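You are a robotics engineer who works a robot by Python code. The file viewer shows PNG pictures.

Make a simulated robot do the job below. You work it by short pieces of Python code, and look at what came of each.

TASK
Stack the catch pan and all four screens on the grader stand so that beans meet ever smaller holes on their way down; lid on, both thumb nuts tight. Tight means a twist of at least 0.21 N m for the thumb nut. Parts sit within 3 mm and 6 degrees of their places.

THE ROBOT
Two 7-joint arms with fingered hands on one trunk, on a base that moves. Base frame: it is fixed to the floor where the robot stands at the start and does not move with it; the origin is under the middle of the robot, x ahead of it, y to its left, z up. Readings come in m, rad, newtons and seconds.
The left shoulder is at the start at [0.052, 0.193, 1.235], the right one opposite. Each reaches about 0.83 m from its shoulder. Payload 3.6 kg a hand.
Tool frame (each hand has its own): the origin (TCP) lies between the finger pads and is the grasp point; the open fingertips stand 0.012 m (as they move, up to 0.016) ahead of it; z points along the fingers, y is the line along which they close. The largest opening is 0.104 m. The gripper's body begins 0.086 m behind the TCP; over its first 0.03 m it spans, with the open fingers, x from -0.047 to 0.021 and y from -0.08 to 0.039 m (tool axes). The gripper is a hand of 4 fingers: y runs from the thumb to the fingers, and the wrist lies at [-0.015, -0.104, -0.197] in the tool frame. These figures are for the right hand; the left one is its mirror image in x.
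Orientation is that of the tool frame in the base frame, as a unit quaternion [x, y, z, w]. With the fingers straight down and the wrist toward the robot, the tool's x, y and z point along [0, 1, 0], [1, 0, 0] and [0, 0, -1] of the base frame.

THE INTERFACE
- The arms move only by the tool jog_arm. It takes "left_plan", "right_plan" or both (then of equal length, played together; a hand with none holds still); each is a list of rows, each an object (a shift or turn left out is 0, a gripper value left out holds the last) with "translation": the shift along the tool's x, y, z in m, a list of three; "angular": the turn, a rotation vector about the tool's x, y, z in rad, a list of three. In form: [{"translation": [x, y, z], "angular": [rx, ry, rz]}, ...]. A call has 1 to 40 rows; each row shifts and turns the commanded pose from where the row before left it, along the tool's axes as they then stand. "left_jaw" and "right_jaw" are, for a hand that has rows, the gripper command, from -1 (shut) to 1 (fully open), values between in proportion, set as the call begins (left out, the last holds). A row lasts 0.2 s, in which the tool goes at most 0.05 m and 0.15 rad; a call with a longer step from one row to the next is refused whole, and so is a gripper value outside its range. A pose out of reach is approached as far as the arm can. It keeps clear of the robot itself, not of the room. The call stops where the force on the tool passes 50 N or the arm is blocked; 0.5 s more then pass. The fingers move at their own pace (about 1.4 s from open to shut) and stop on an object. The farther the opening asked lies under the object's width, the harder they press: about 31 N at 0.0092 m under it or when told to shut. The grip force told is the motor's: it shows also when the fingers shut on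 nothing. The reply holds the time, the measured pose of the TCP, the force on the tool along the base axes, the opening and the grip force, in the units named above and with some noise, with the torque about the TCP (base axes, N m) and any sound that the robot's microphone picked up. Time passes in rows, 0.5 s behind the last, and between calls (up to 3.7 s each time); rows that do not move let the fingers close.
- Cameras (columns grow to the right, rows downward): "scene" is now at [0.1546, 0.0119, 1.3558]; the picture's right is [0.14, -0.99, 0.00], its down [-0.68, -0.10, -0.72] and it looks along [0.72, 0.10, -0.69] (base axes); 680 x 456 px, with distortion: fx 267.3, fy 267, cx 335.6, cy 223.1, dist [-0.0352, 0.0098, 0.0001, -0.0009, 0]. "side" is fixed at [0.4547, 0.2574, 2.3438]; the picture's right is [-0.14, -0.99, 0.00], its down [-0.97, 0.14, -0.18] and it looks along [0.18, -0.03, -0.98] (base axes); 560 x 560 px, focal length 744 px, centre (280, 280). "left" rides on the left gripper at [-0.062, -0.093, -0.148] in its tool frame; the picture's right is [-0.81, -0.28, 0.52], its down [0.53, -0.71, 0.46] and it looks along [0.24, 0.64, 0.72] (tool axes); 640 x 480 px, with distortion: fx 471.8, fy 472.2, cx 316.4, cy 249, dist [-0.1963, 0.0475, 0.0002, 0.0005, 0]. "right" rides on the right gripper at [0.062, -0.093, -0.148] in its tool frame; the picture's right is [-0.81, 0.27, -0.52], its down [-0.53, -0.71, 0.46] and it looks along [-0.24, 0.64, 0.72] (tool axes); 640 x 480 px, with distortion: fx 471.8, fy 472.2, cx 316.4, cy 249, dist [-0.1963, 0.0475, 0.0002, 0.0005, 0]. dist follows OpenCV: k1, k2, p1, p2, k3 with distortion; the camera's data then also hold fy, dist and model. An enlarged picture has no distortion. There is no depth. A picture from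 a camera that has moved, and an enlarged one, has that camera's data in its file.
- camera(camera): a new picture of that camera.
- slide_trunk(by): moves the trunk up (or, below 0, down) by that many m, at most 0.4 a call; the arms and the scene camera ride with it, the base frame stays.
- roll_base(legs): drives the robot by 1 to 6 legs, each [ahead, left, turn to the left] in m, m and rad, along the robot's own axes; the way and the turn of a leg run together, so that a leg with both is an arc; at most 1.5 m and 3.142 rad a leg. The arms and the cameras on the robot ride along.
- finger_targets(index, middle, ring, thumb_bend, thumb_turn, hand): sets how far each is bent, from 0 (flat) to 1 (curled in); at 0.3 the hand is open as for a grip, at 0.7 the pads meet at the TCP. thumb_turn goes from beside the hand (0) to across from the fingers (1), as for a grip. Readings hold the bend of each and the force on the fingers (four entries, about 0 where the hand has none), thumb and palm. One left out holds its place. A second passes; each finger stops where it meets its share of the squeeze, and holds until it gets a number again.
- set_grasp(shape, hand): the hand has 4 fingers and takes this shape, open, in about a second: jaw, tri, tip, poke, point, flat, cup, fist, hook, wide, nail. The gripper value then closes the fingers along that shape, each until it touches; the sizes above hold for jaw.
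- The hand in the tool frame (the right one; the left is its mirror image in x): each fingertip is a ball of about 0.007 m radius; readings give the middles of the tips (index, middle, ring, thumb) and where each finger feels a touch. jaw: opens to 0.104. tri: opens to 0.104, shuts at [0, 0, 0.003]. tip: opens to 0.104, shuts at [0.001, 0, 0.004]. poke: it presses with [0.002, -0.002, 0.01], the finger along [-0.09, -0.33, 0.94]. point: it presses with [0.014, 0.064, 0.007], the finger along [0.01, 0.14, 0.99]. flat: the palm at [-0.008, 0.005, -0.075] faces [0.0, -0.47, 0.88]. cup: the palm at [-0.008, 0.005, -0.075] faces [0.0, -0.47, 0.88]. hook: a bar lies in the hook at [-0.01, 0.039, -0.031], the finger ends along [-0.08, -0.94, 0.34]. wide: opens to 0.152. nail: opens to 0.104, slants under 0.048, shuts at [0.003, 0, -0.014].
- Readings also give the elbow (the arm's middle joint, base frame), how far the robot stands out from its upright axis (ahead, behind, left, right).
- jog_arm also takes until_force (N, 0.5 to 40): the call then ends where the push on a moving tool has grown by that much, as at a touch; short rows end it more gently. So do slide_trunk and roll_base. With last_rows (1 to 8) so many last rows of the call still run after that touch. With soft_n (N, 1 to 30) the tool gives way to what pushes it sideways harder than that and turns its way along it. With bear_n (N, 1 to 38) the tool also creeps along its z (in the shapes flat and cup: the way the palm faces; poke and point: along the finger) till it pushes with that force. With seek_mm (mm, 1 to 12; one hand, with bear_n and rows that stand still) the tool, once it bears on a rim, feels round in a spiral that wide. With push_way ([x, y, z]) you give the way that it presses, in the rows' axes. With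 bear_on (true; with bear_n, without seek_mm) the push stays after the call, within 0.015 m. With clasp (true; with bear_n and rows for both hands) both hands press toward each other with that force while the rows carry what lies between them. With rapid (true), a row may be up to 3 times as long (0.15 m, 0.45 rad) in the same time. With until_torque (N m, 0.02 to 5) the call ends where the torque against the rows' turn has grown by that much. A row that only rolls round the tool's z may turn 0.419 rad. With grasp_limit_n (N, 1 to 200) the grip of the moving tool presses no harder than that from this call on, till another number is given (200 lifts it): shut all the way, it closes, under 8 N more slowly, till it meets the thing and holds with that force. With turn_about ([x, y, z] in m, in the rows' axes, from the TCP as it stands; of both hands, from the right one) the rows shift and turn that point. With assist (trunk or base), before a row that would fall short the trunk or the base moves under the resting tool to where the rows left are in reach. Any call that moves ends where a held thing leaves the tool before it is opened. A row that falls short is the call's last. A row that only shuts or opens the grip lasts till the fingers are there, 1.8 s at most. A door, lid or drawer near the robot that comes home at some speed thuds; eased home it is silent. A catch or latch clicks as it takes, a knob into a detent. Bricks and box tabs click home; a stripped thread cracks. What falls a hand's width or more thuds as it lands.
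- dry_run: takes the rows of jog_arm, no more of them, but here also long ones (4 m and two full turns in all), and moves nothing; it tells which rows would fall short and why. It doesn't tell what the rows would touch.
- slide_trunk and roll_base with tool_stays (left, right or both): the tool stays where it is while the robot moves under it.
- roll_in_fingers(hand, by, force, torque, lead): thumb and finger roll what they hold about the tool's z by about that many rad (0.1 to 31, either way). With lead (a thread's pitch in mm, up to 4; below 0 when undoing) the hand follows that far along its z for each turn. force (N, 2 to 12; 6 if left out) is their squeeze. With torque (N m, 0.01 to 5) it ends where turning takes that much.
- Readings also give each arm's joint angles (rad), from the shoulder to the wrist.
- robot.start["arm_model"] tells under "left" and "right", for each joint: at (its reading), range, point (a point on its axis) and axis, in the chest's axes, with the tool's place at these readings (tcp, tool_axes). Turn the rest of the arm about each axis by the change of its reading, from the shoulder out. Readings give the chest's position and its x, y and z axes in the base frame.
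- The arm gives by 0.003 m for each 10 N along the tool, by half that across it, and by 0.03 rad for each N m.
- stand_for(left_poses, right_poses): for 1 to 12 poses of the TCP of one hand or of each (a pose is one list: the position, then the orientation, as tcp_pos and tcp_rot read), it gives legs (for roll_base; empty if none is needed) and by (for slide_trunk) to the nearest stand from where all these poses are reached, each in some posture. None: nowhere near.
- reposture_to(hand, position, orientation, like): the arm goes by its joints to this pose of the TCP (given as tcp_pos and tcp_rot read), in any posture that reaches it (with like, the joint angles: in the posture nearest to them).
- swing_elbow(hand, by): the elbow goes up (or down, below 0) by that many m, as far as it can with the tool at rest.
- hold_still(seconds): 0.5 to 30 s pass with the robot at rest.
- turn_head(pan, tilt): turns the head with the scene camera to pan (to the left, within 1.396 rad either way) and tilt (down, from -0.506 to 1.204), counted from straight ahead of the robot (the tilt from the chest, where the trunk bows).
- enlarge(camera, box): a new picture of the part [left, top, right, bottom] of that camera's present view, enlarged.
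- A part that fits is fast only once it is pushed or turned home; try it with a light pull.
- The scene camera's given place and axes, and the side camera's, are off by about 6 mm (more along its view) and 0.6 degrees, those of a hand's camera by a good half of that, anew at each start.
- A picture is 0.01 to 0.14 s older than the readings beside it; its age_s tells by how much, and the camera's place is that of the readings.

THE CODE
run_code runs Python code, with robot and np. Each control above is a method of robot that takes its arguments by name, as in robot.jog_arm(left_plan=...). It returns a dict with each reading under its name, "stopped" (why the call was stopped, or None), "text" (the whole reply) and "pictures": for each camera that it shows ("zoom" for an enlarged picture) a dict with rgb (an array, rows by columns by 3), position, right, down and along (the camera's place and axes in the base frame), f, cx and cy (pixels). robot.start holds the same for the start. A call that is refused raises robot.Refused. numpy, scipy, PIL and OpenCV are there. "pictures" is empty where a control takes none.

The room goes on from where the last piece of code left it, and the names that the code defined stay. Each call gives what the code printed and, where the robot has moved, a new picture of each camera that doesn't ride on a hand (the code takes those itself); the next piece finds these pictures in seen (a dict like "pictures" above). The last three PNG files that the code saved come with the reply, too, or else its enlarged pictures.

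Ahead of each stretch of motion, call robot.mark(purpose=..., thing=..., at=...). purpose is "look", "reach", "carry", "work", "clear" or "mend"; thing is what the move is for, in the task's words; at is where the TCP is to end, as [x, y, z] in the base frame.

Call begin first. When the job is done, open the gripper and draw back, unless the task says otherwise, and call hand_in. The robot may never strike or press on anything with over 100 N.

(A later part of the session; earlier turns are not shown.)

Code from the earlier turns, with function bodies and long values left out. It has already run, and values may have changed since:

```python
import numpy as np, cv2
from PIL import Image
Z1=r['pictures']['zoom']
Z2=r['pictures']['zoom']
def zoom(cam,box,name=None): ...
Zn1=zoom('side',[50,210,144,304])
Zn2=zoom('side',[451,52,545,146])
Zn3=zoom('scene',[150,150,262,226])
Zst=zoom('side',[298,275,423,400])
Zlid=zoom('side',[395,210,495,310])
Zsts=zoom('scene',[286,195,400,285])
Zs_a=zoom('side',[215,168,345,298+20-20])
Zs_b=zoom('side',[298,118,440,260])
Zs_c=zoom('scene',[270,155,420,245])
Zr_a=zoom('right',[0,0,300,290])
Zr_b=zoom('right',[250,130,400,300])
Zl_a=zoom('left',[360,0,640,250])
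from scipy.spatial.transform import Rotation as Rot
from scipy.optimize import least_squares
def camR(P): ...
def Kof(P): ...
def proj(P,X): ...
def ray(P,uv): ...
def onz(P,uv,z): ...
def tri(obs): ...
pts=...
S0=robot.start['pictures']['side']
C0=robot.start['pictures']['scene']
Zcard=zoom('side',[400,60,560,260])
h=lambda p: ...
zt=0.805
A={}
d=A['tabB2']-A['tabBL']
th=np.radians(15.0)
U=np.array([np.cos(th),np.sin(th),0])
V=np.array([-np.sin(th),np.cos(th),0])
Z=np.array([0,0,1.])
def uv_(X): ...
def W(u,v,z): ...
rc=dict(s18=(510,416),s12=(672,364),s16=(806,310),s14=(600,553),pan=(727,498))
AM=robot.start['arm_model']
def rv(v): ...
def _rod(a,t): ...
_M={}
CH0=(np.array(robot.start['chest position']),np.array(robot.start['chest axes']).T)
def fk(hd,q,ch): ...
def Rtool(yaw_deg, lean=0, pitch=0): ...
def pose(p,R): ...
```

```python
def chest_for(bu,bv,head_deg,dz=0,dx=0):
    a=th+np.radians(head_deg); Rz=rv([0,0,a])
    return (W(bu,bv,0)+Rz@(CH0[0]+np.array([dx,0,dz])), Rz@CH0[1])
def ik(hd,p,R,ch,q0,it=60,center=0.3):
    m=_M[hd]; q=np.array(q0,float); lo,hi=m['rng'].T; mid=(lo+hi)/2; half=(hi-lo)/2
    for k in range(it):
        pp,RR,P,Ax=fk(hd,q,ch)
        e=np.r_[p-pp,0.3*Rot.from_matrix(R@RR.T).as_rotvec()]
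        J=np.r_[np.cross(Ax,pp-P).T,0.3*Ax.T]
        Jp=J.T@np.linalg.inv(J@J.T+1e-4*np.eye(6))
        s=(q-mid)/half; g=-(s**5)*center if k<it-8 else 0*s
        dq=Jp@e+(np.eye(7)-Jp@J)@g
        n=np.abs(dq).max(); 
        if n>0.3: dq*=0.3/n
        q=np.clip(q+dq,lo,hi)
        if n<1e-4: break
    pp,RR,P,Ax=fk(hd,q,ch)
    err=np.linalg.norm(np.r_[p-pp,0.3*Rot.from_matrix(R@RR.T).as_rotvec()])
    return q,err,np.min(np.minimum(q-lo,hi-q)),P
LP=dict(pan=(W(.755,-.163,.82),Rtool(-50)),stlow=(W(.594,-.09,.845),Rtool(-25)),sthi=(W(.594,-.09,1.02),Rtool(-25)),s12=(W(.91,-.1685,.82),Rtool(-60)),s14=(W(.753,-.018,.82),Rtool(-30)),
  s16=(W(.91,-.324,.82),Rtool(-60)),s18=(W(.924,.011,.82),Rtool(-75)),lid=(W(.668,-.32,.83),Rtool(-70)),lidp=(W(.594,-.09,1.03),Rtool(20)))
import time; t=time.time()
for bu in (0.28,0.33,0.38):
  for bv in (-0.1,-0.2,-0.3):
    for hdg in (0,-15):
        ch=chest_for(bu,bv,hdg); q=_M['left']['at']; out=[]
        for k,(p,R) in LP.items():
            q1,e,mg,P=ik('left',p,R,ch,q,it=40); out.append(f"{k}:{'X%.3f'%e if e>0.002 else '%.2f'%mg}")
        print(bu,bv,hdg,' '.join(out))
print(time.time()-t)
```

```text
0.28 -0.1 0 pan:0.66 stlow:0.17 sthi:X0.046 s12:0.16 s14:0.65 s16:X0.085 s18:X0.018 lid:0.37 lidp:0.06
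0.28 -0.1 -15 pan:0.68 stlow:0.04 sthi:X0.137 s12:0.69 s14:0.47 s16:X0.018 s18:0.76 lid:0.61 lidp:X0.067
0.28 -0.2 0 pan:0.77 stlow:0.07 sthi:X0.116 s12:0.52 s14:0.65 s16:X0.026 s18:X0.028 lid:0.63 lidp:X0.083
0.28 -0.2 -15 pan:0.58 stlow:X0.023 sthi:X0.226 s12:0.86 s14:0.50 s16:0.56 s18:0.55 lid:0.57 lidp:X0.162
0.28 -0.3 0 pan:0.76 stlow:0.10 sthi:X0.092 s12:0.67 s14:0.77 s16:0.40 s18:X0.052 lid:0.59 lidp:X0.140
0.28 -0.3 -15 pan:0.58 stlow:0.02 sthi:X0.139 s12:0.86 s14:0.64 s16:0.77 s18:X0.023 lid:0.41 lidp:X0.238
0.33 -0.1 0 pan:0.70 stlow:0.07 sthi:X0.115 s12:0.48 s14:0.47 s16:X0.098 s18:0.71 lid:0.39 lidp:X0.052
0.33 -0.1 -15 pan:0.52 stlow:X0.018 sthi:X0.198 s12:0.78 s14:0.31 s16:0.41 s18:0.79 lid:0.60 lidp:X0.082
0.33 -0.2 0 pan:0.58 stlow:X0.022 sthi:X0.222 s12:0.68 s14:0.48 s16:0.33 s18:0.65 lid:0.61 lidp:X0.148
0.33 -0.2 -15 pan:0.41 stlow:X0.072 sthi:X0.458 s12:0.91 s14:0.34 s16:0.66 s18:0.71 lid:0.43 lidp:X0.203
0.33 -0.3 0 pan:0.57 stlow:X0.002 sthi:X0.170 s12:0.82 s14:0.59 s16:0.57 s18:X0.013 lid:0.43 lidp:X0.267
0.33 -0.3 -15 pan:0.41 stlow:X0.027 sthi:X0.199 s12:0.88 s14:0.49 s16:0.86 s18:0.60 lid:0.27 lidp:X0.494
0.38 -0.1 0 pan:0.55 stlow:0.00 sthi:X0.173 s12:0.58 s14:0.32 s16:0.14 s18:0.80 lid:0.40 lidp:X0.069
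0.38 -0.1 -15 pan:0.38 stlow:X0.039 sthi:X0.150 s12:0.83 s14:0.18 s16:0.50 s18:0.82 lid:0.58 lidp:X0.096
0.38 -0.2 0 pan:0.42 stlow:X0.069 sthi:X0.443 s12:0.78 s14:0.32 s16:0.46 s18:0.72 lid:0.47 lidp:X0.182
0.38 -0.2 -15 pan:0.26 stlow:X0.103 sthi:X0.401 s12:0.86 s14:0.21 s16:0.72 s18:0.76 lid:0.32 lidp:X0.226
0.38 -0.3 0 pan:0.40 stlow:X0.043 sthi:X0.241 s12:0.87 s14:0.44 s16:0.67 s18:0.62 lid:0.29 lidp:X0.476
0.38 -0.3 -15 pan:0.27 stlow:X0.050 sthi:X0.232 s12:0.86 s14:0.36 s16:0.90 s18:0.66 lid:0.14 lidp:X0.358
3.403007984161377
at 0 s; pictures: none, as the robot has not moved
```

```python
def best(hd,p,yaws,ch):
    b=(-1,None)
    for yw in yaws:
        q,e,mg,P=ik(hd,p,Rtool(yw),ch,SEED[hd],it=30)
        s=mg if e<0.002 else -e
        if s>b[0]: b=(s,yw)
    return b
SEED={'left':np.array([0.9,0.6,-0.3,1.5,0.8,-1.2,0.3]),'right':np.array([0.9,0.6,-0.3,1.5,0.8,-1.2,0.3])}
# mirror check for right arm seed
q,e,mg,P=ik('right',np.array([0.45,-0.25,0.9]),Rtool(-15),CH0,_M['right']['at'],it=200); print(q,e,mg,P[3]); SEED['right']=q
q,e,mg,P=ik('left',np.array([0.45,0.25,0.9]),Rtool(-15),CH0,_M['left']['at'],it=200); print(q,e,mg,P[3]); SEED['left']=q
TL=dict(pan=(W(.755,-.163,.82),[-50,40]),stlow=(W(.594,-.09,.84),[-25,15]),sthi=(W(.594,-.09,.965),[-45,0,35]),s12=(W(.91,-.1685,.82),[-58]),
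  s16=(W(.91,-.324,.82),[-58]),s18=(W(.924,.011,.82),[-72]))
t=time.time(); res=[]
for bu in (0.22,0.26,0.30):
  for bv in (0.0,-0.1,-0.2,-0.3,-0.4,-0.5):
    for hdg in (10,-10,-30,-50):
        ch=chest_for(bu,bv,hdg); out={k:best('left',p,y,ch) for k,(p,y) in TL.items()}
        res.append((min(v[0] for v in out.values()),bu,bv,hdg,out))
res.sort(key=lambda r:-r[0])
for r in res[:14]: print('%.2f'%r[0],r[1:4],{k:(round(float(v[0]),2),v[1]) for k,v in r[4].items()})
print(time.time()-t)
```

```text
[ 1.3072  1.2357 -1.3416  2.1716 -2.5551  1.051  -1.9748] 0.00011993066492480245 0.30725422194716545 [ 0.1604 -0.4775  1.1632]
[ 0.8963  1.155  -0.8549  2.1726  0.58   -1.1535  0.9998] 1.300250554551679e-09 0.3407052183208026 [0.1418 0.4695 1.1179]
-0.02 (0.22, -0.1, -30) {'pan': (0.71, -50), 'stlow': (0.05, -25), 'sthi': (-0.01, 35), 's12': (0.9, -58), 's16': (-0.02, -58), 's18': (0.56, -72)}
-0.02 (0.3, 0.0, -30) {'pan': (0.62, -50), 'stlow': (0.25, 15), 'sthi': (-0.02, 0), 's12': (0.98, -58), 's16': (0.16, -58), 's18': (1.21, -72)}
-0.03 (0.26, -0.1, -30) {'pan': (0.57, -50), 'stlow': (0.06, 15), 'sthi': (-0.03, 35), 's12': (1.18, -58), 's16': (0.71, -58), 's18': (0.97, -72)}
-0.04 (0.26, -0.3, -10) {'pan': (0.71, -50), 'stlow': (0.1, -25), 'sthi': (-0.03, -45), 's12': (0.85, -58), 's16': (0.71, -58), 's18': (-0.04, -72)}
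-0.04 (0.3, -0.4, -30) {'pan': (0.56, -50), 'stlow': (0.25, -25), 'sthi': (-0.01, -45), 's12': (0.71, -58), 's16': (1.01, -58), 's18': (-0.04, -72)}
-0.04 (0.22, 0.0, -50) {'pan': (0.63, -50), 'stlow': (0.04, -25), 'sthi': (-0.04, 35), 's12': (1.1, -58), 's16': (0.31, -58), 's18': (0.89, -72)}
-0.04 (0.26, 0.0, -30) {'pan': (0.75, -50), 'stlow': (0.19, 15), 'sthi': (0.01, 0), 's12': (0.9, -58), 's16': (-0.04, -58), 's18': (1.01, -72)}
-0.05 (0.26, -0.2, -10) {'pan': (0.71, -50), 'stlow': (0.06, 15), 'sthi': (-0.05, 35), 's12': (0.83, -58), 's16': (0.19, -58), 's18': (-0.02, -72)}
-0.05 (0.3, -0.4, -50) {'pan': (0.2, -50), 'stlow': (0.03, -25), 'sthi': (-0.04, 0), 's12': (0.78, -58), 's16': (0.85, -58), 's18': (-0.05, -72)}
-0.05 (0.22, -0.2, -10) {'pan': (0.88, -50), 'stlow': (0.15, 15), 'sthi': (-0.0, 35), 's12': (-0.0, -58), 's16': (-0.05, -58), 's18': (-0.05, -72)}
-0.06 (0.22, -0.3, -30) {'pan': (0.68, -50), 'stlow': (0.12, -25), 'sthi': (-0.01, -45), 's12': (0.94, -58), 's16': (0.97, -58), 's18': (-0.06, -72)}
-0.06 (0.3, -0.4, -10) {'pan': (0.67, -50), 'stlow': (0.21, -25), 'sthi': (0.1, -45), 's12': (1.01, -58), 's16': (1.06, -58), 's18': (-0.06, -72)}
-0.06 (0.3, -0.1, -10) {'pan': (0.68, -50), 'stlow': (0.18, 15), 'sthi': (-0.06, 0), 's12': (0.73, -58), 's16': (-0.02, -58), 's18': (0.87, -72)}
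-0.06 (0.3, -0.3, 10) {'pan': (0.81, -50), 'stlow': (0.14, -25), 'sthi': (0.01, -45), 's12': (0.53, -58), 's16': (0.11, -58), 's18': (-0.06, -72)}
10.094188690185547
at 0 s; pictures: none, as the robot has not moved
```

```python
def zat(cam,P,X,wpx):
    u,v=proj(P,X)[0]; H,Wd=P['rgb'].shape[:2]; hp=wpx*H/Wd
    l=int(np.clip(u-wpx/2,0,Wd-wpx)); t=int(np.clip(v-hp/2,0,H-hp))
    return zoom(cam,[l,t,int(l+wpx),int(t+hp)])
RC={n:onz(S0,h(p),0.835) for n,p in rc.items()}
ZS={n:zat('side',S0,RC[n],94) for n in RC}
ZC={n:zat('scene',C0,RC[n]-[0,0,0.015],114) for n in RC}
ZR={n:zat('right',P_right0,RC[n]-[0,0,0.015],170) for n in ['s12','s16','s14','pan']}
ZL={n:zat('left',P_left0,RC[n]-[0,0,0.015],170) for n in ['s18','s14']}
def mont(ims,name,cols=2,size=None):
    H=max(i.shape[0] for i in ims); Wd=max(i.shape[1] for i in ims); rows=(len(ims)+cols-1)//cols
    M=np.zeros((H*rows,Wd*cols,3),np.uint8)
    for k,i in enumerate(ims): M[(k//cols)*H:(k//cols)*H+i.shape[0],(k%cols)*Wd:(k%cols)*Wd+i.shape[1]]=i
    Image.fromarray(M).save(name)
mont([ZR[n]['rgb'] for n in ZR],'m1.png'); mont([ZL[n]['rgb'] for n in ZL]+[ZC['pan']['rgb'],ZC['s18']['rgb']],'m2.png'); mont([ZS[n]['rgb'] for n in ['pan','s14','s18','s12']],'m3.png')
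```

```text
at 0 s; pictures: m1.png, m2.png, m3.png
```

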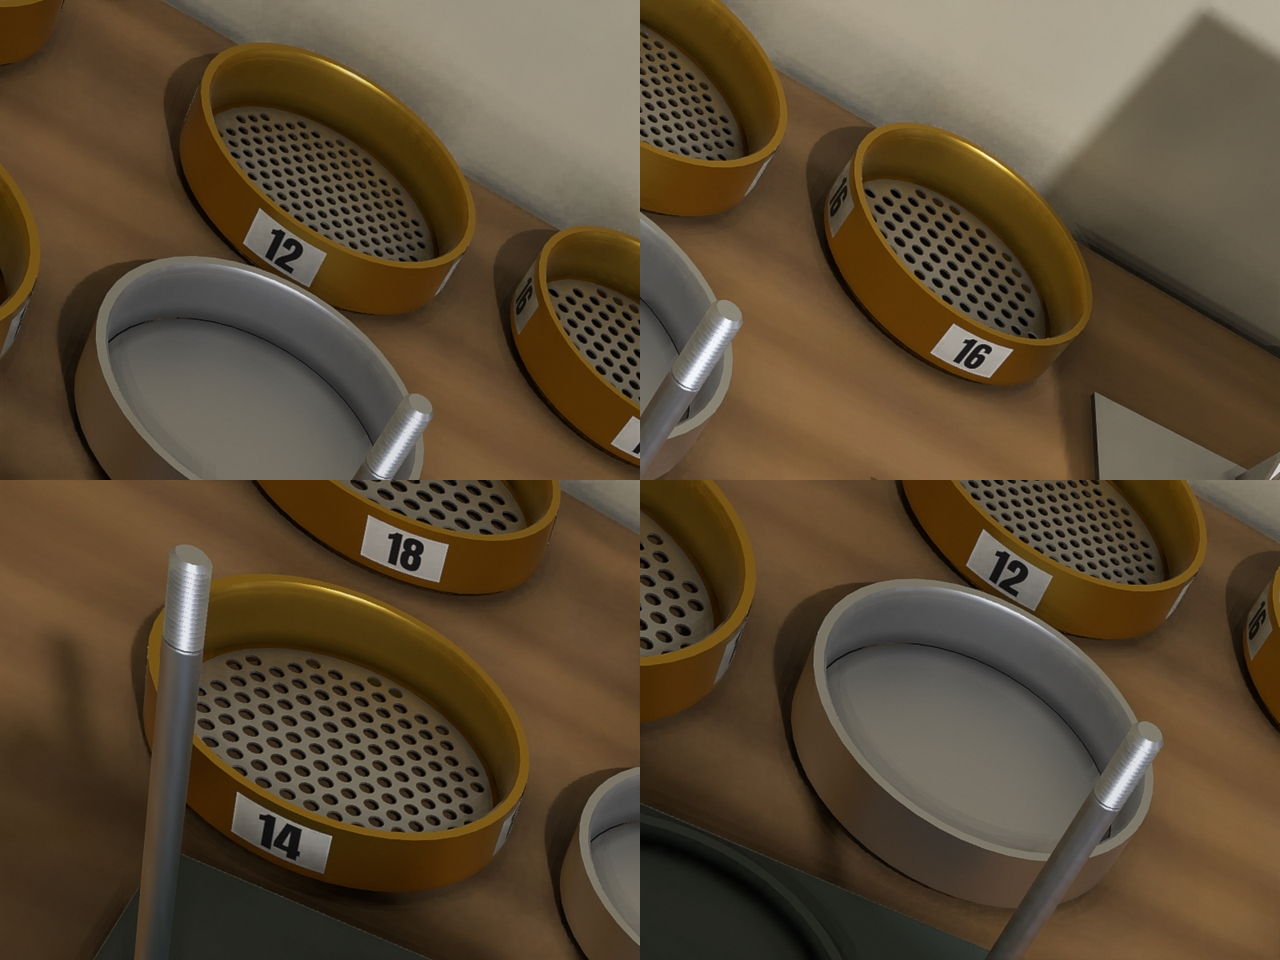

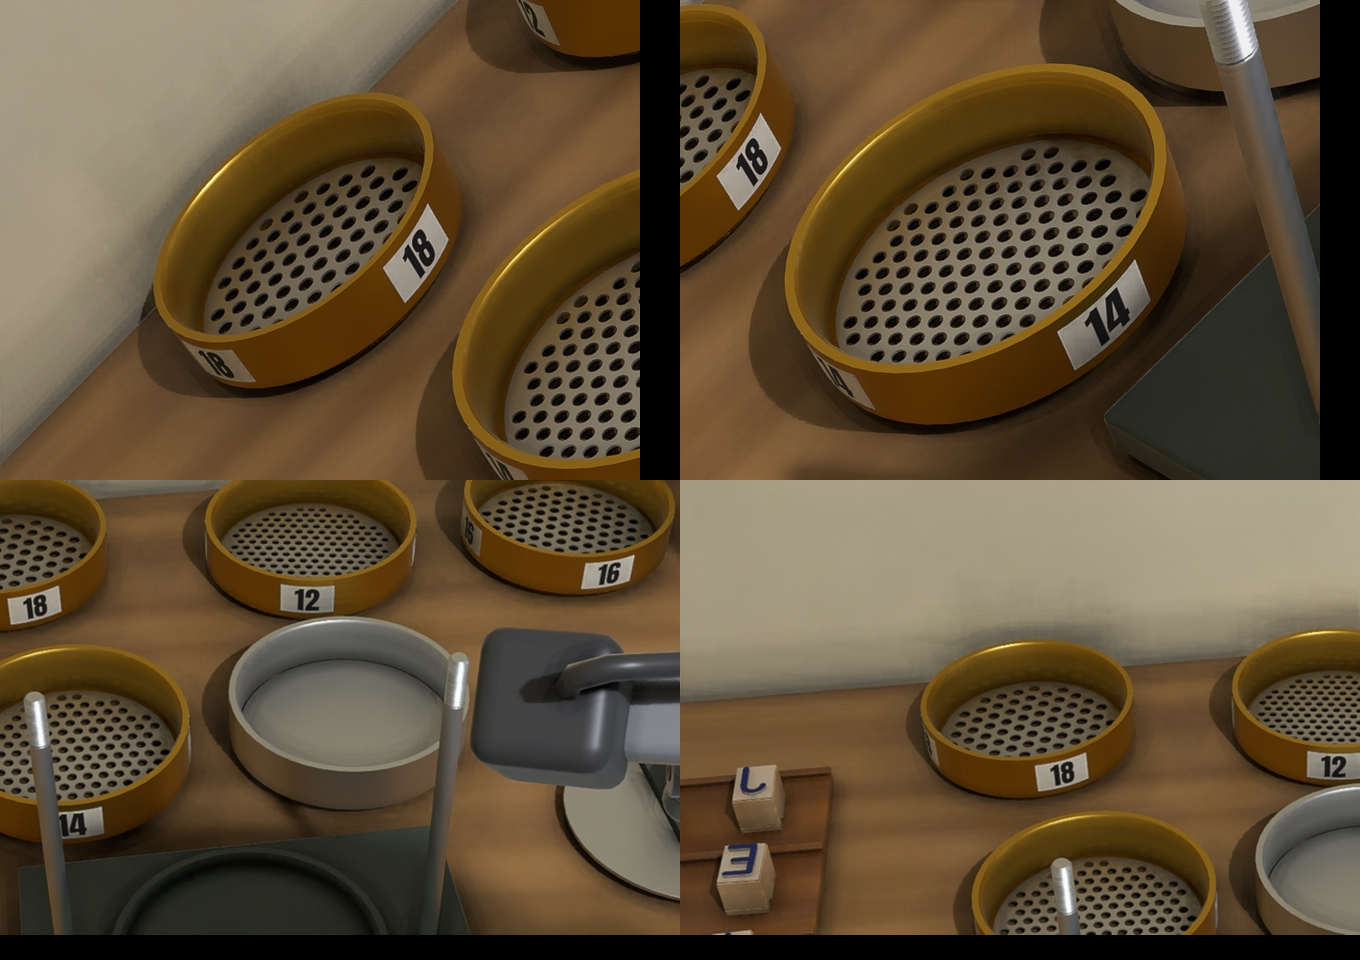

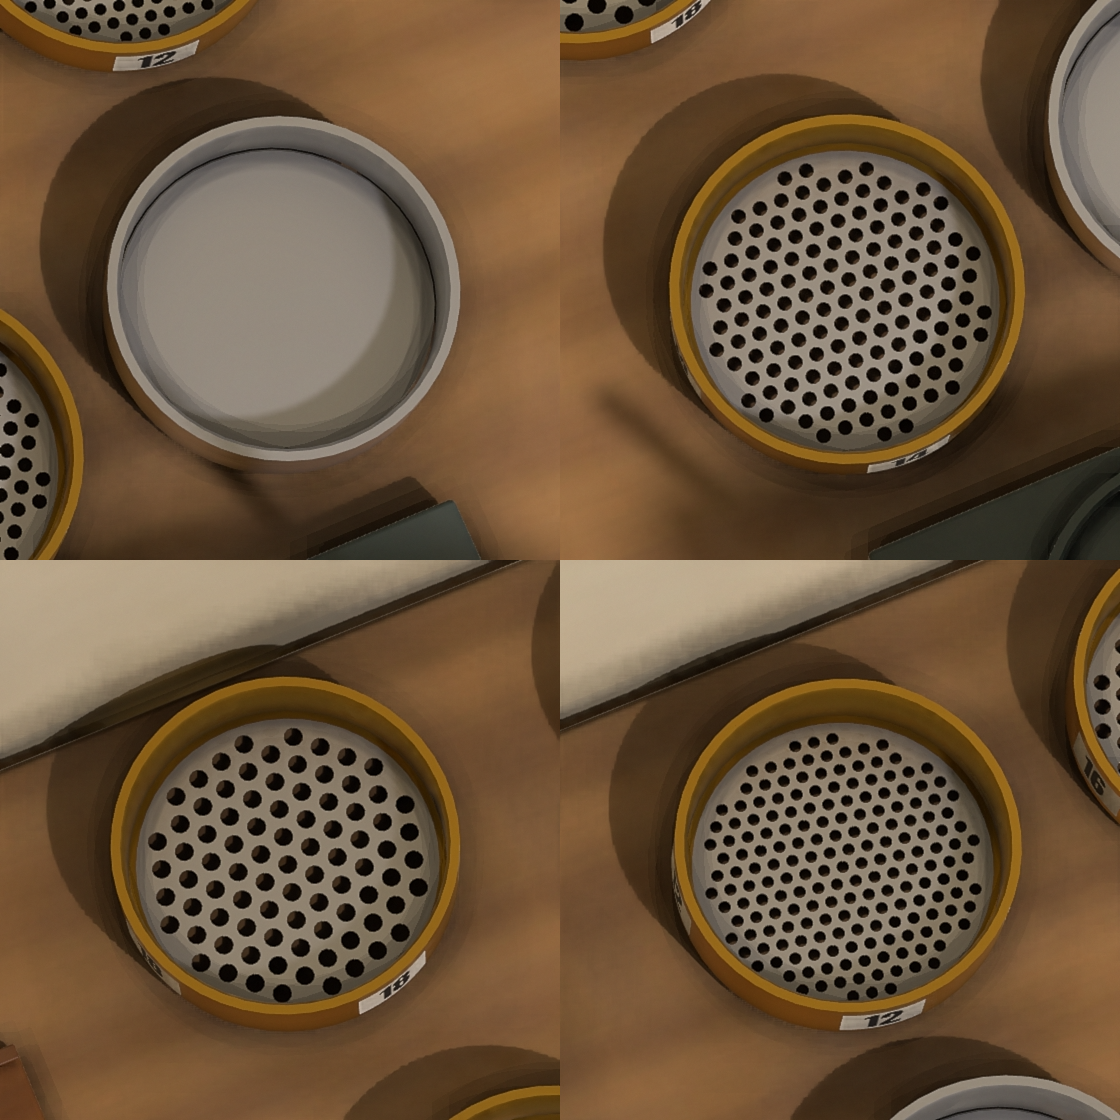

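```python
from scipy.ndimage import map_coordinates, gaussian_filter
CAL={c:np.zeros(6) for c in ('side','scene','left','right')}
def corr(P,cal=None):
    c=(CAL if cal is None else cal)[P['cam']]; R=camR(P); Rn=rv(c[3:])@R
    Q={k:P[k] for k in P if k in('f','fy','cx','cy','dist','rgb','cam')}
    Q.update(position=np.array(P['position'])+R.T@c[:3],right=Rn[0],down=Rn[1],along=Rn[2]); return Q
def tag(cam,*Ps):
    for P in Ps: P['cam']=cam
tag('side',S0,Z1,Zn1,Zn2,Zst,Zlid,Zs_a,Zs_b,Zcard,*ZS.values()); tag('scene',C0,Z2,Zn3,Zsts,Zs_c,*ZC.values())
tag('right',P_right0,Zr_a,Zr_b,*ZR.values()); tag('left',P_left0,Zl_a,*ZL.values())
def zoom(cam,box):
    z=robot.enlarge(camera=cam,box=[int(b) for b in box])['pictures']['zoom']; z['cam']=cam; return z
def shot(cam):
    z=robot.camera(camera=cam)['pictures'][cam]; z['cam']=cam; return z
def circ(c,r,a,R=None):
    d=np.c_[np.cos(a),np.sin(a),0*a]*r
    return np.array(c)+(d if R is None else d@R.T)
def smooth(P,s=0.8):
    key='_sm%.1f'%s
    if key not in P: P[key]=[gaussian_filter(np.log(P['rgb'][...,k].astype(float)+25),s) for k in range(3)]
    return P[key]
def samp(P,xy,s=0.8):
    return np.stack([map_coordinates(I,[xy[...,1],xy[...,0]],order=1,mode='nearest') for I in smooth(P,s)],-1)
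def curve(P,c,r,a,R=None):
    Q=corr(P); p=proj(Q,circ(c,r,a,R)); t=proj(Q,circ(c,r,a+1e-3,R))-p; t/=np.linalg.norm(t,axis=1)[:,None]
    return p,np.c_[t[:,1],-t[:,0]]
def align(P,circs,rng=30):
    a=np.linspace(0,2*np.pi,90,endpoint=False); pn=[curve(P,c,r,a) for c,r in circs]
    p=np.vstack([x[0] for x in pn]); n=np.vstack([x[1] for x in pn])
    g=np.arange(-rng,rng+1,1.); off=np.stack(np.meshgrid(g,g),-1).reshape(-1,1,2)
    sc=np.minimum(np.linalg.norm(samp(P,p+off+1.5*n,1.5)-samp(P,p+off-1.5*n,1.5),axis=-1),0.25).mean(1)
    return off[sc.argmax(),0]
def edges(P,c,r,off=(0,0),w=3,N=120,thr=0.06,R=None,a=None):
    if a is None: a=np.linspace(0,2*np.pi,N,endpoint=False)
    p,n=curve(P,c,r,a,R); p=p+off
    s=np.arange(-w-0.5,w+0.51,0.25); xy=p[:,None]+s[None,:,None]*n[:,None]
    g=np.linalg.norm(samp(P,xy+0.5*n[:,None])-samp(P,xy-0.5*n[:,None]),axis=-1)
    k=g.argmax(1); H,Wd=P['rgb'].shape[:2]; e=xy[np.arange(len(a)),k]
    ok=(k>0)&(k<len(s)-1)&(g.max(1)>thr)&(e[:,0]>3)&(e[:,1]>3)&(e[:,0]<Wd-4)&(e[:,1]<H-4)
    return e[ok]
def rays(Q,uv):
    uv=np.array(uv,float).reshape(-1,2)
    if Q.get('dist') is not None: n=cv2.undistortPointsIter(uv.reshape(-1,1,2),Kof(Q),np.array(Q['dist'],float),None,None,(3,30,1e-9)).reshape(-1,2)
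    else: n=(uv-[Q['cx'],Q['cy']])/Q['f']
    return np.c_[n,np.ones(len(n))]@camR(Q)
def circ_res(Q,uv,c,r,nrm=np.array([0,0,1.])):
    # distance (m) between each ray and the circle, near its crossing of the plane
    d=rays(Q,uv); d/=np.linalg.norm(d,axis=1)[:,None]; o=Q['position']
    X=o+d*(((c-o)@nrm)/(d@nrm))[:,None]; e=X-c; rho=np.linalg.norm(e,axis=1); e/=rho[:,None]
    m=np.cross(np.cross(nrm,e),d); m/=np.linalg.norm(m,axis=1)[:,None]
    return (rho-r)*np.abs((m*e).sum(1))
def draw(P,circs=(),points=(),lines=(),col=(0,255,0)):
    im=np.ascontiguousarray(P['rgb'].copy()); Q=corr(P)
    for cr in circs:
        p=proj(Q,circ(cr[0],cr[1],np.linspace(0,2*np.pi,73),cr[2] if len(cr)>2 else None))
        for x in p:
            if np.abs(x).max()<5000: cv2.circle(im,(int(round(x[0]*16)),int(round(x[1]*16))),10,col,-1,cv2.LINE_AA,4)
    for X in points:
        x=proj(Q,X)[0]
        if np.abs(x).max()<5000: cv2.drawMarker(im,(int(round(x[0])),int(round(x[1]))),(255,0,0),cv2.MARKER_CROSS,9,1)
    for a,b in lines:
        x=proj(Q,np.linspace(a,b,12)); cv2.polylines(im,[np.round(x*16).astype(np.int32)],False,(0,255,255),1,cv2.LINE_AA,4)
    return im
Ro,Ri=0.0612,0.058
ringobs=[]
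for D in (ZS,ZC,ZR,ZL):
    for n,P in D.items():
        c=RC[n].copy(); c[2]=0.835
        off=align(P,[(c,Ro),(c,Ri)],rng=40)
        eo=edges(P,c,Ro,off,w=3); ei=edges(P,c,Ri,off,w=3)
        ringobs+= [(P,n,'o',eo),(P,n,'i',ei)]
        print(P['cam'],n,off,len(eo),len(ei))
```

```text
side s18 [1. 0.] 113 118
side s12 [4. 0.] 111 118
side s16 [ 3. -1.] 120 116
side s14 [2. 6.] 114 116
side pan [2. 3.] 120 118
scene s18 [5. 3.] 109 99
scene s12 [2. 0.] 105 109
scene s16 [-3. -4.] 102 91
scene s14 [7. 4.] 103 91
scene pan [ 2. -3.] 112 90
right s12 [0. 6.] 103 109
right s16 [-1.  1.] 117 98
right s14 [-1. 12.] 111 102
right pan [0. 8.] 111 102
left s18 [-15. -11.] 107 101
left s14 [  0. -14.] 104 90
at 0 s; pictures: none, as the robot has not moved
```

```python
PRI={'side':(0.005,0.008),'scene':(0.005,0.008),'left':(0.003,0.005),'right':(0.003,0.005)}
names=list(RC); cams=list(CAL); pn=[k for k in pts]
def unpack(x):
    cal={c:x[6*i:6*i+6] for i,c in enumerate(cams)}; j=24
    C={n:x[j+2*i:j+2*i+2] for i,n in enumerate(names)}; j+=10
    zs,zp,ro,ri=x[j:j+4]; j+=4
    X={k:x[j+3*i:j+3*i+3] for i,k in enumerate(pn)}
    return cal,C,zs,zp,ro,ri,X
def resid(x):
    cal,C,zs,zp,ro,ri,X=unpack(x); out=[]
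    for c in cams: out+= [cal[c][:3]/PRI[c][0],cal[c][3:]/PRI[c][1]]
    for P,n,k,e in ringobs:
        r=circ_res(corr(P,cal),e,np.r_[C[n],zp if n=='pan' else zs],ro if k=='o' else ri)/0.0003
        out.append(np.sign(r)*np.sqrt(np.log1p(r*r))*0.4)
    for k,o in pts.items():
        for P,uv in o:
            Q=corr(P,cal); out.append(np.cross(ray(Q,uv),X[k]-Q['position'])/(0.0005 if k[0]!='c' else 0.001))
    out.append([(X['rodLtop'][2]-X['rodRtop'][2])/0.0002,(X['holeFar'][2]-X['holeNear'][2])/0.0002]+[(X['cFL'][2]-X[k][2])/0.0005 for k in('cBL','cBR','cFR')])
    return np.concatenate(out)
x0=np.r_[np.zeros(24),np.concatenate([RC[n][:2] for n in names]),0.835,0.835,Ro,Ri,np.concatenate([tri(pts[k])[0] for k in pn])]
for it in range(3):
    s=least_squares(resid,x0,x_scale=0.001); x0=s.x
    cal,C,zs,zp,Ro,Ri,X=unpack(x0); CAL.update({c:cal[c].copy() for c in cal})
    ringobs=[(P,n,k,edges(P,np.r_[C[n],zp if n=='pan' else zs],Ro if k=='o' else Ri,w=2)) for P,n,k,e in ringobs]
    print(s.cost,zs,zp,Ro,Ri)
cov=np.linalg.inv(s.jac.T@s.jac); sd=np.sqrt(np.diag(cov))
for c in cams: print(c,CAL[c])
for n in names: print(n,C[n],uv_(np.r_[C[n],zs]))
for k in pn: print(k,X[k],uv_(X[k]))
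print(sd[24:38])
print(np.linalg.norm(X['rodLtop']-X['rodRtop']),np.linalg.norm(X['holeFar']-X['holeNear']))
def rings(): return [(np.r_[C[n],zp if n=='pan' else zs],r) for n in names for r in (Ro,Ri)]
mont([draw(P,rings()+[(np.r_[C[n],zs-0.027],Ro) for n in names]) for P in (ZR['s12'],ZR['pan'],ZL['s14'],ZL['s18'])],'m1.png')
```

```text
183.62319334245896 0.8399964689674707 0.8400170900227562 0.06110661280529339 0.05771075626375837
101.03388864313686 0.8402589956359064 0.8402433724230824 0.06115441078921212 0.057762146897954995
101.65510664836168 0.8402554775712558 0.8402357187561398 0.06115357349577236 0.05775983216036754
side [ 0.0034  0.0012  0.0052 -0.0002  0.0021  0.0074]
scene [ 0.0017 -0.0013 -0.0121 -0.0007  0.0063 -0.0091]
left [ 0.0009  0.0014  0.0058 -0.0016 -0.0047  0.002 ]
right [ 0.0015 -0.0025 -0.0027 -0.0036  0.0019 -0.003 ]
s18 [0.8871 0.2508] [0.9218 0.0127 0.8403]
s12 [0.9207 0.0741] [ 0.9085 -0.1667  0.8403]
s16 [ 0.9615 -0.0746] [ 0.9094 -0.3209  0.8403]
s14 [0.7282 0.1772] [ 0.7493 -0.0173  0.8403]
pan [0.7695 0.0394] [ 0.7535 -0.1611  0.8403]
rodLtop [0.5759 0.1449 0.9877] [ 0.5938 -0.0091  0.9877]
rodRtop [ 0.6178 -0.0086  0.9877] [ 0.5945 -0.1682  0.9877]
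cFL [0.5048 0.1453 0.8275] [0.5252 0.0097 0.8275]
cBL [0.6376 0.1815 0.8276] [0.6628 0.0103 0.8276]
cBR [ 0.6892 -0.0088  0.8275] [ 0.6635 -0.1869  0.8275]
cFR [ 0.5574 -0.0458  0.8275] [ 0.5265 -0.1885  0.8275]
holeFar [ 0.8048 -0.1096  0.8218] [ 0.749  -0.3141  0.8218]
holeNear [ 0.6528 -0.1566  0.8218] [ 0.59   -0.3202  0.8218]
nutL [0.8314 0.5906 0.8228] [0.9559 0.3553 0.8228]
[0.0033 0.0026 0.0035 0.0026 0.0037 0.0028 0.0027 0.0023 0.0029 0.0023 0.0031 0.0031 0.0003 0.0003]
0.15904809962764507 0.15908666395081564
at 0 s; pictures: m1.png
```

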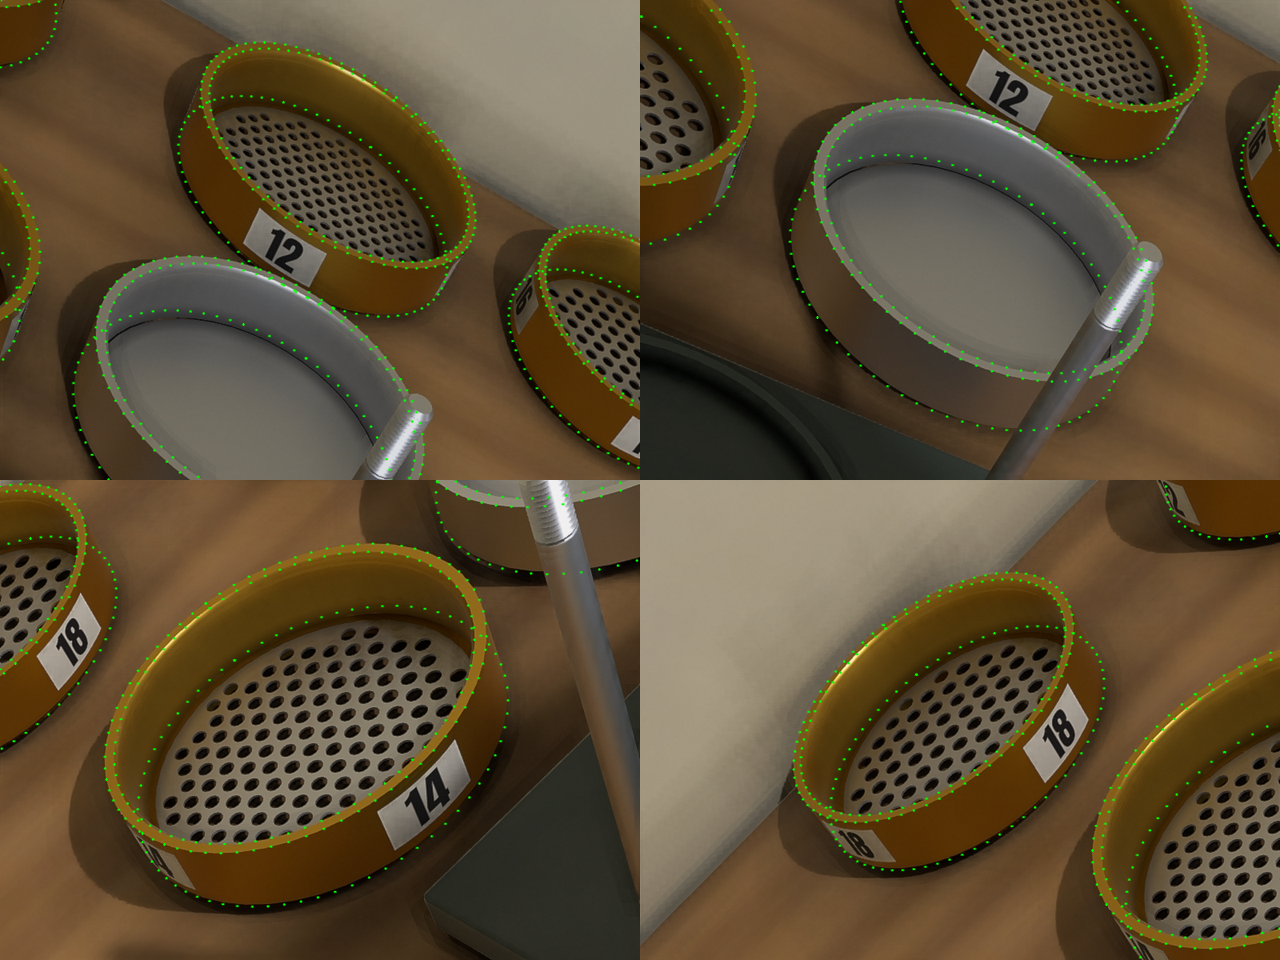

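```python
def fitcirc(obs,c0,rs,ws=(5,3,2),fixz=False,fixxy=False,thr=0.05,verbose=True,fixr=False):
    c=np.array(c0,float); rs=np.array(rs,float)
    for w in ws:
        E=[(corr(P),i,edges(P,c,r,w=w,thr=thr)) for P in obs for i,r in enumerate(rs)]
        def f(x):
            r=np.concatenate([circ_res(Q,e,x[:3],x[3+i]) for Q,i,e in E if len(e)])/0.0003
            return np.r_[np.sign(r)*np.sqrt(np.log1p(r*r)),(x[2]-c0[2])*(1e6 if fixz else 0),(x[:2]-c0[:2])*(1e6 if fixxy else 0),(x[3:]-rs)*(1e6 if fixr else 0)]
        s=least_squares(f,np.r_[c,rs],x_scale=0.001); c=s.x[:3]; rs=s.x[3:]
    if verbose: print(uv_(c),rs,'n',[len(e) for _,_,e in E],'cost',round(s.cost/sum(len(e) for _,_,e in E),3))
    return c,rs
SC=(X['rodLtop']+X['rodRtop'])/2
seat,seat_r=fitcirc([Zst,Zsts,Zr_a,Zl_a],np.r_[SC[:2],0.834],[0.0612,0.0578])
LC=(X['holeFar']+X['holeNear'])/2
lidc,lid_r=fitcirc([Zlid,Zr_b],np.r_[LC[:2],0.816],[0.061])
print(uv_(SC),uv_(LC))
kn=tri([(corr(Zlid),(305,266)),(corr(Zr_b),(343,205))]); print('knob top',uv_(kn[0]),kn[1])
Zlid2=zat('right',P_right0,LC+[0,0,0.01],107)
Zr_c=zat('right',P_right0,np.r_[SC[:2],0.83],220)
print('card base',tri([(corr(Zcard),(225,260)),(corr(ZR['s16']),(455,394))]))
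print('stand foot',[onz(corr(Zl_a),(463,459),z) for z in (0.805,0.81)],X['cFL'])
mont([draw(P,[(seat,r) for r in seat_r]+[(lidc,lid_r[0])],[kn[0],X['holeFar'],X['holeNear']]) for P in (Zr_c,Zl_a,Zlid2,Zsts)],'m1.png')
```

```text
[ 0.5947 -0.0888  0.8343] [0.0612 0.0576] n [119, 116, 119, 117, 117, 116, 101, 117] cost 0.186
[ 0.6694 -0.3169  0.8159] [0.0613] n [103, 74] cost 0.193
[ 0.5941 -0.0886  0.9877] [ 0.6695 -0.3172  0.8218]
knob top [ 0.6694 -0.3164  0.8428] [0.0003 0.0003]
card base (array([ 0.9647, -0.1618,  0.81  ]), array([0.0003, 0.0003]))
stand foot [array([0.5091, 0.1431, 0.805 ]), array([0.5067, 0.1444, 0.81  ])] [0.5048 0.1453 0.8275]
at 0 s; pictures: m1.png
```

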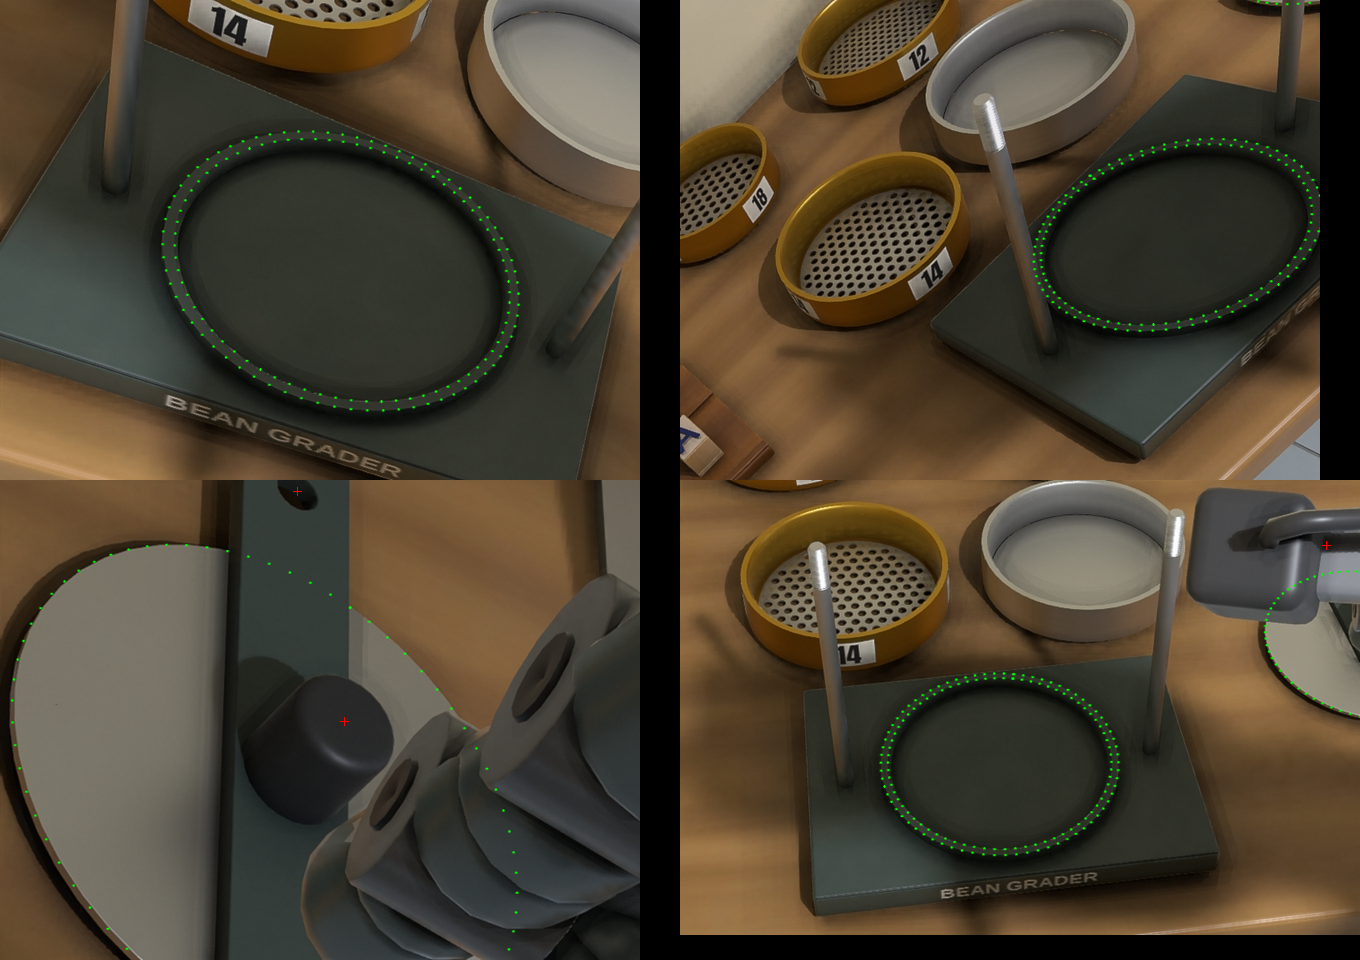

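```python
zt=0.808
for n,(P,uv) in dict(tabBL=(Zn1,(98,257)),tabB1=(Zn1,(559,64)),wallB1=(Zn1,(559,53)),tabFL=(S0,h((303,952))),tabF2=(S0,h((1119,608))),tabB2=(Zn2,(559,57)),wall1=(Zn2,(559,43)),wall0=(Zn1,(80,252)),wallL=(Zn1,(182,559)),tabL=(Zn1,(214,559)),
    tabB18=(ZS['s18'],(0,212)),wallB18=(ZS['s18'],(0,198)),cardFL=(Zcard,(341,477)),cardBL=(Zcard,(225,260))).items():
    print(n,uv_(onz(corr(P),uv,zt)))
print('cardTL',uv_(tri([(corr(Zcard),(339,174)),(corr(C0),h((878,229))),(corr(P_right0),(500,21))])[0]))
print('cardTR',uv_(onz(corr(C0),h((1136,212)),1.068)))
nutL,nr=fitcirc([Zn1,Zn3],X['nutL'],[0.0145],ws=(4,3,2),thr=0.03)
nutR=onz(corr(Zn2),(286,274),nutL[2]); print(uv_(nutR))
def big(im,box,s=3): return cv2.resize(im[box[1]:box[3],box[0]:box[2]],None,fx=s,fy=s,interpolation=cv2.INTER_CUBIC)
def gam(im,g=0.6): return (255*(im/255.)**g).astype(np.uint8)
cs=[(nutL,nr[0]),(np.r_[nutL[:2],zt],nr[0]),(nutR,nr[0]),(np.r_[nutR[:2],zt],nr[0])]
mont([gam(big(draw(Zn1,cs),(200,200,360,360))),gam(big(draw(Zn2,cs),(200,200,360,360))),gam(big(draw(Zn3,cs),(230,150,390,310))),gam(big(Zn3['rgb'],(230,150,390,310)))],'m1.png')
Zb=zoom('side',[430,100,524,194]); Image.fromarray(gam(Zb['rgb'])).save('m2.png')
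```

```text
tabBL [0.991  0.4143 0.808 ]
tabB1 [0.9945 0.2388 0.808 ]
wallB1 [0.9983 0.2374 0.808 ]
tabFL [0.4969 0.4104 0.808 ]
tabF2 [ 0.4963 -0.4965  0.808 ]
tabB2 [ 0.9946 -0.7086  0.808 ]
wall1 [ 0.9996 -0.7111  0.808 ]
wall0 [0.9952 0.4195 0.808 ]
wallL [0.8779 0.4234 0.808 ]
tabL [0.8736 0.413  0.808 ]
tabB18 [0.9947 0.0945 0.808 ]
wallB18 [0.9995 0.0926 0.808 ]
cardFL [ 0.7002 -0.4151  0.808 ]
cardBL [ 0.8905 -0.4063  0.808 ]
cardTL [ 0.8491 -0.4064  1.0709]
cardTR [ 0.8733 -0.8342  1.068 ]
[0.9557 0.3557 0.8218] [0.0146] n [108, 116] cost 0.333
[ 0.9519 -0.5716  0.8218]
at 0 s; pictures: m1.png, m2.png
```

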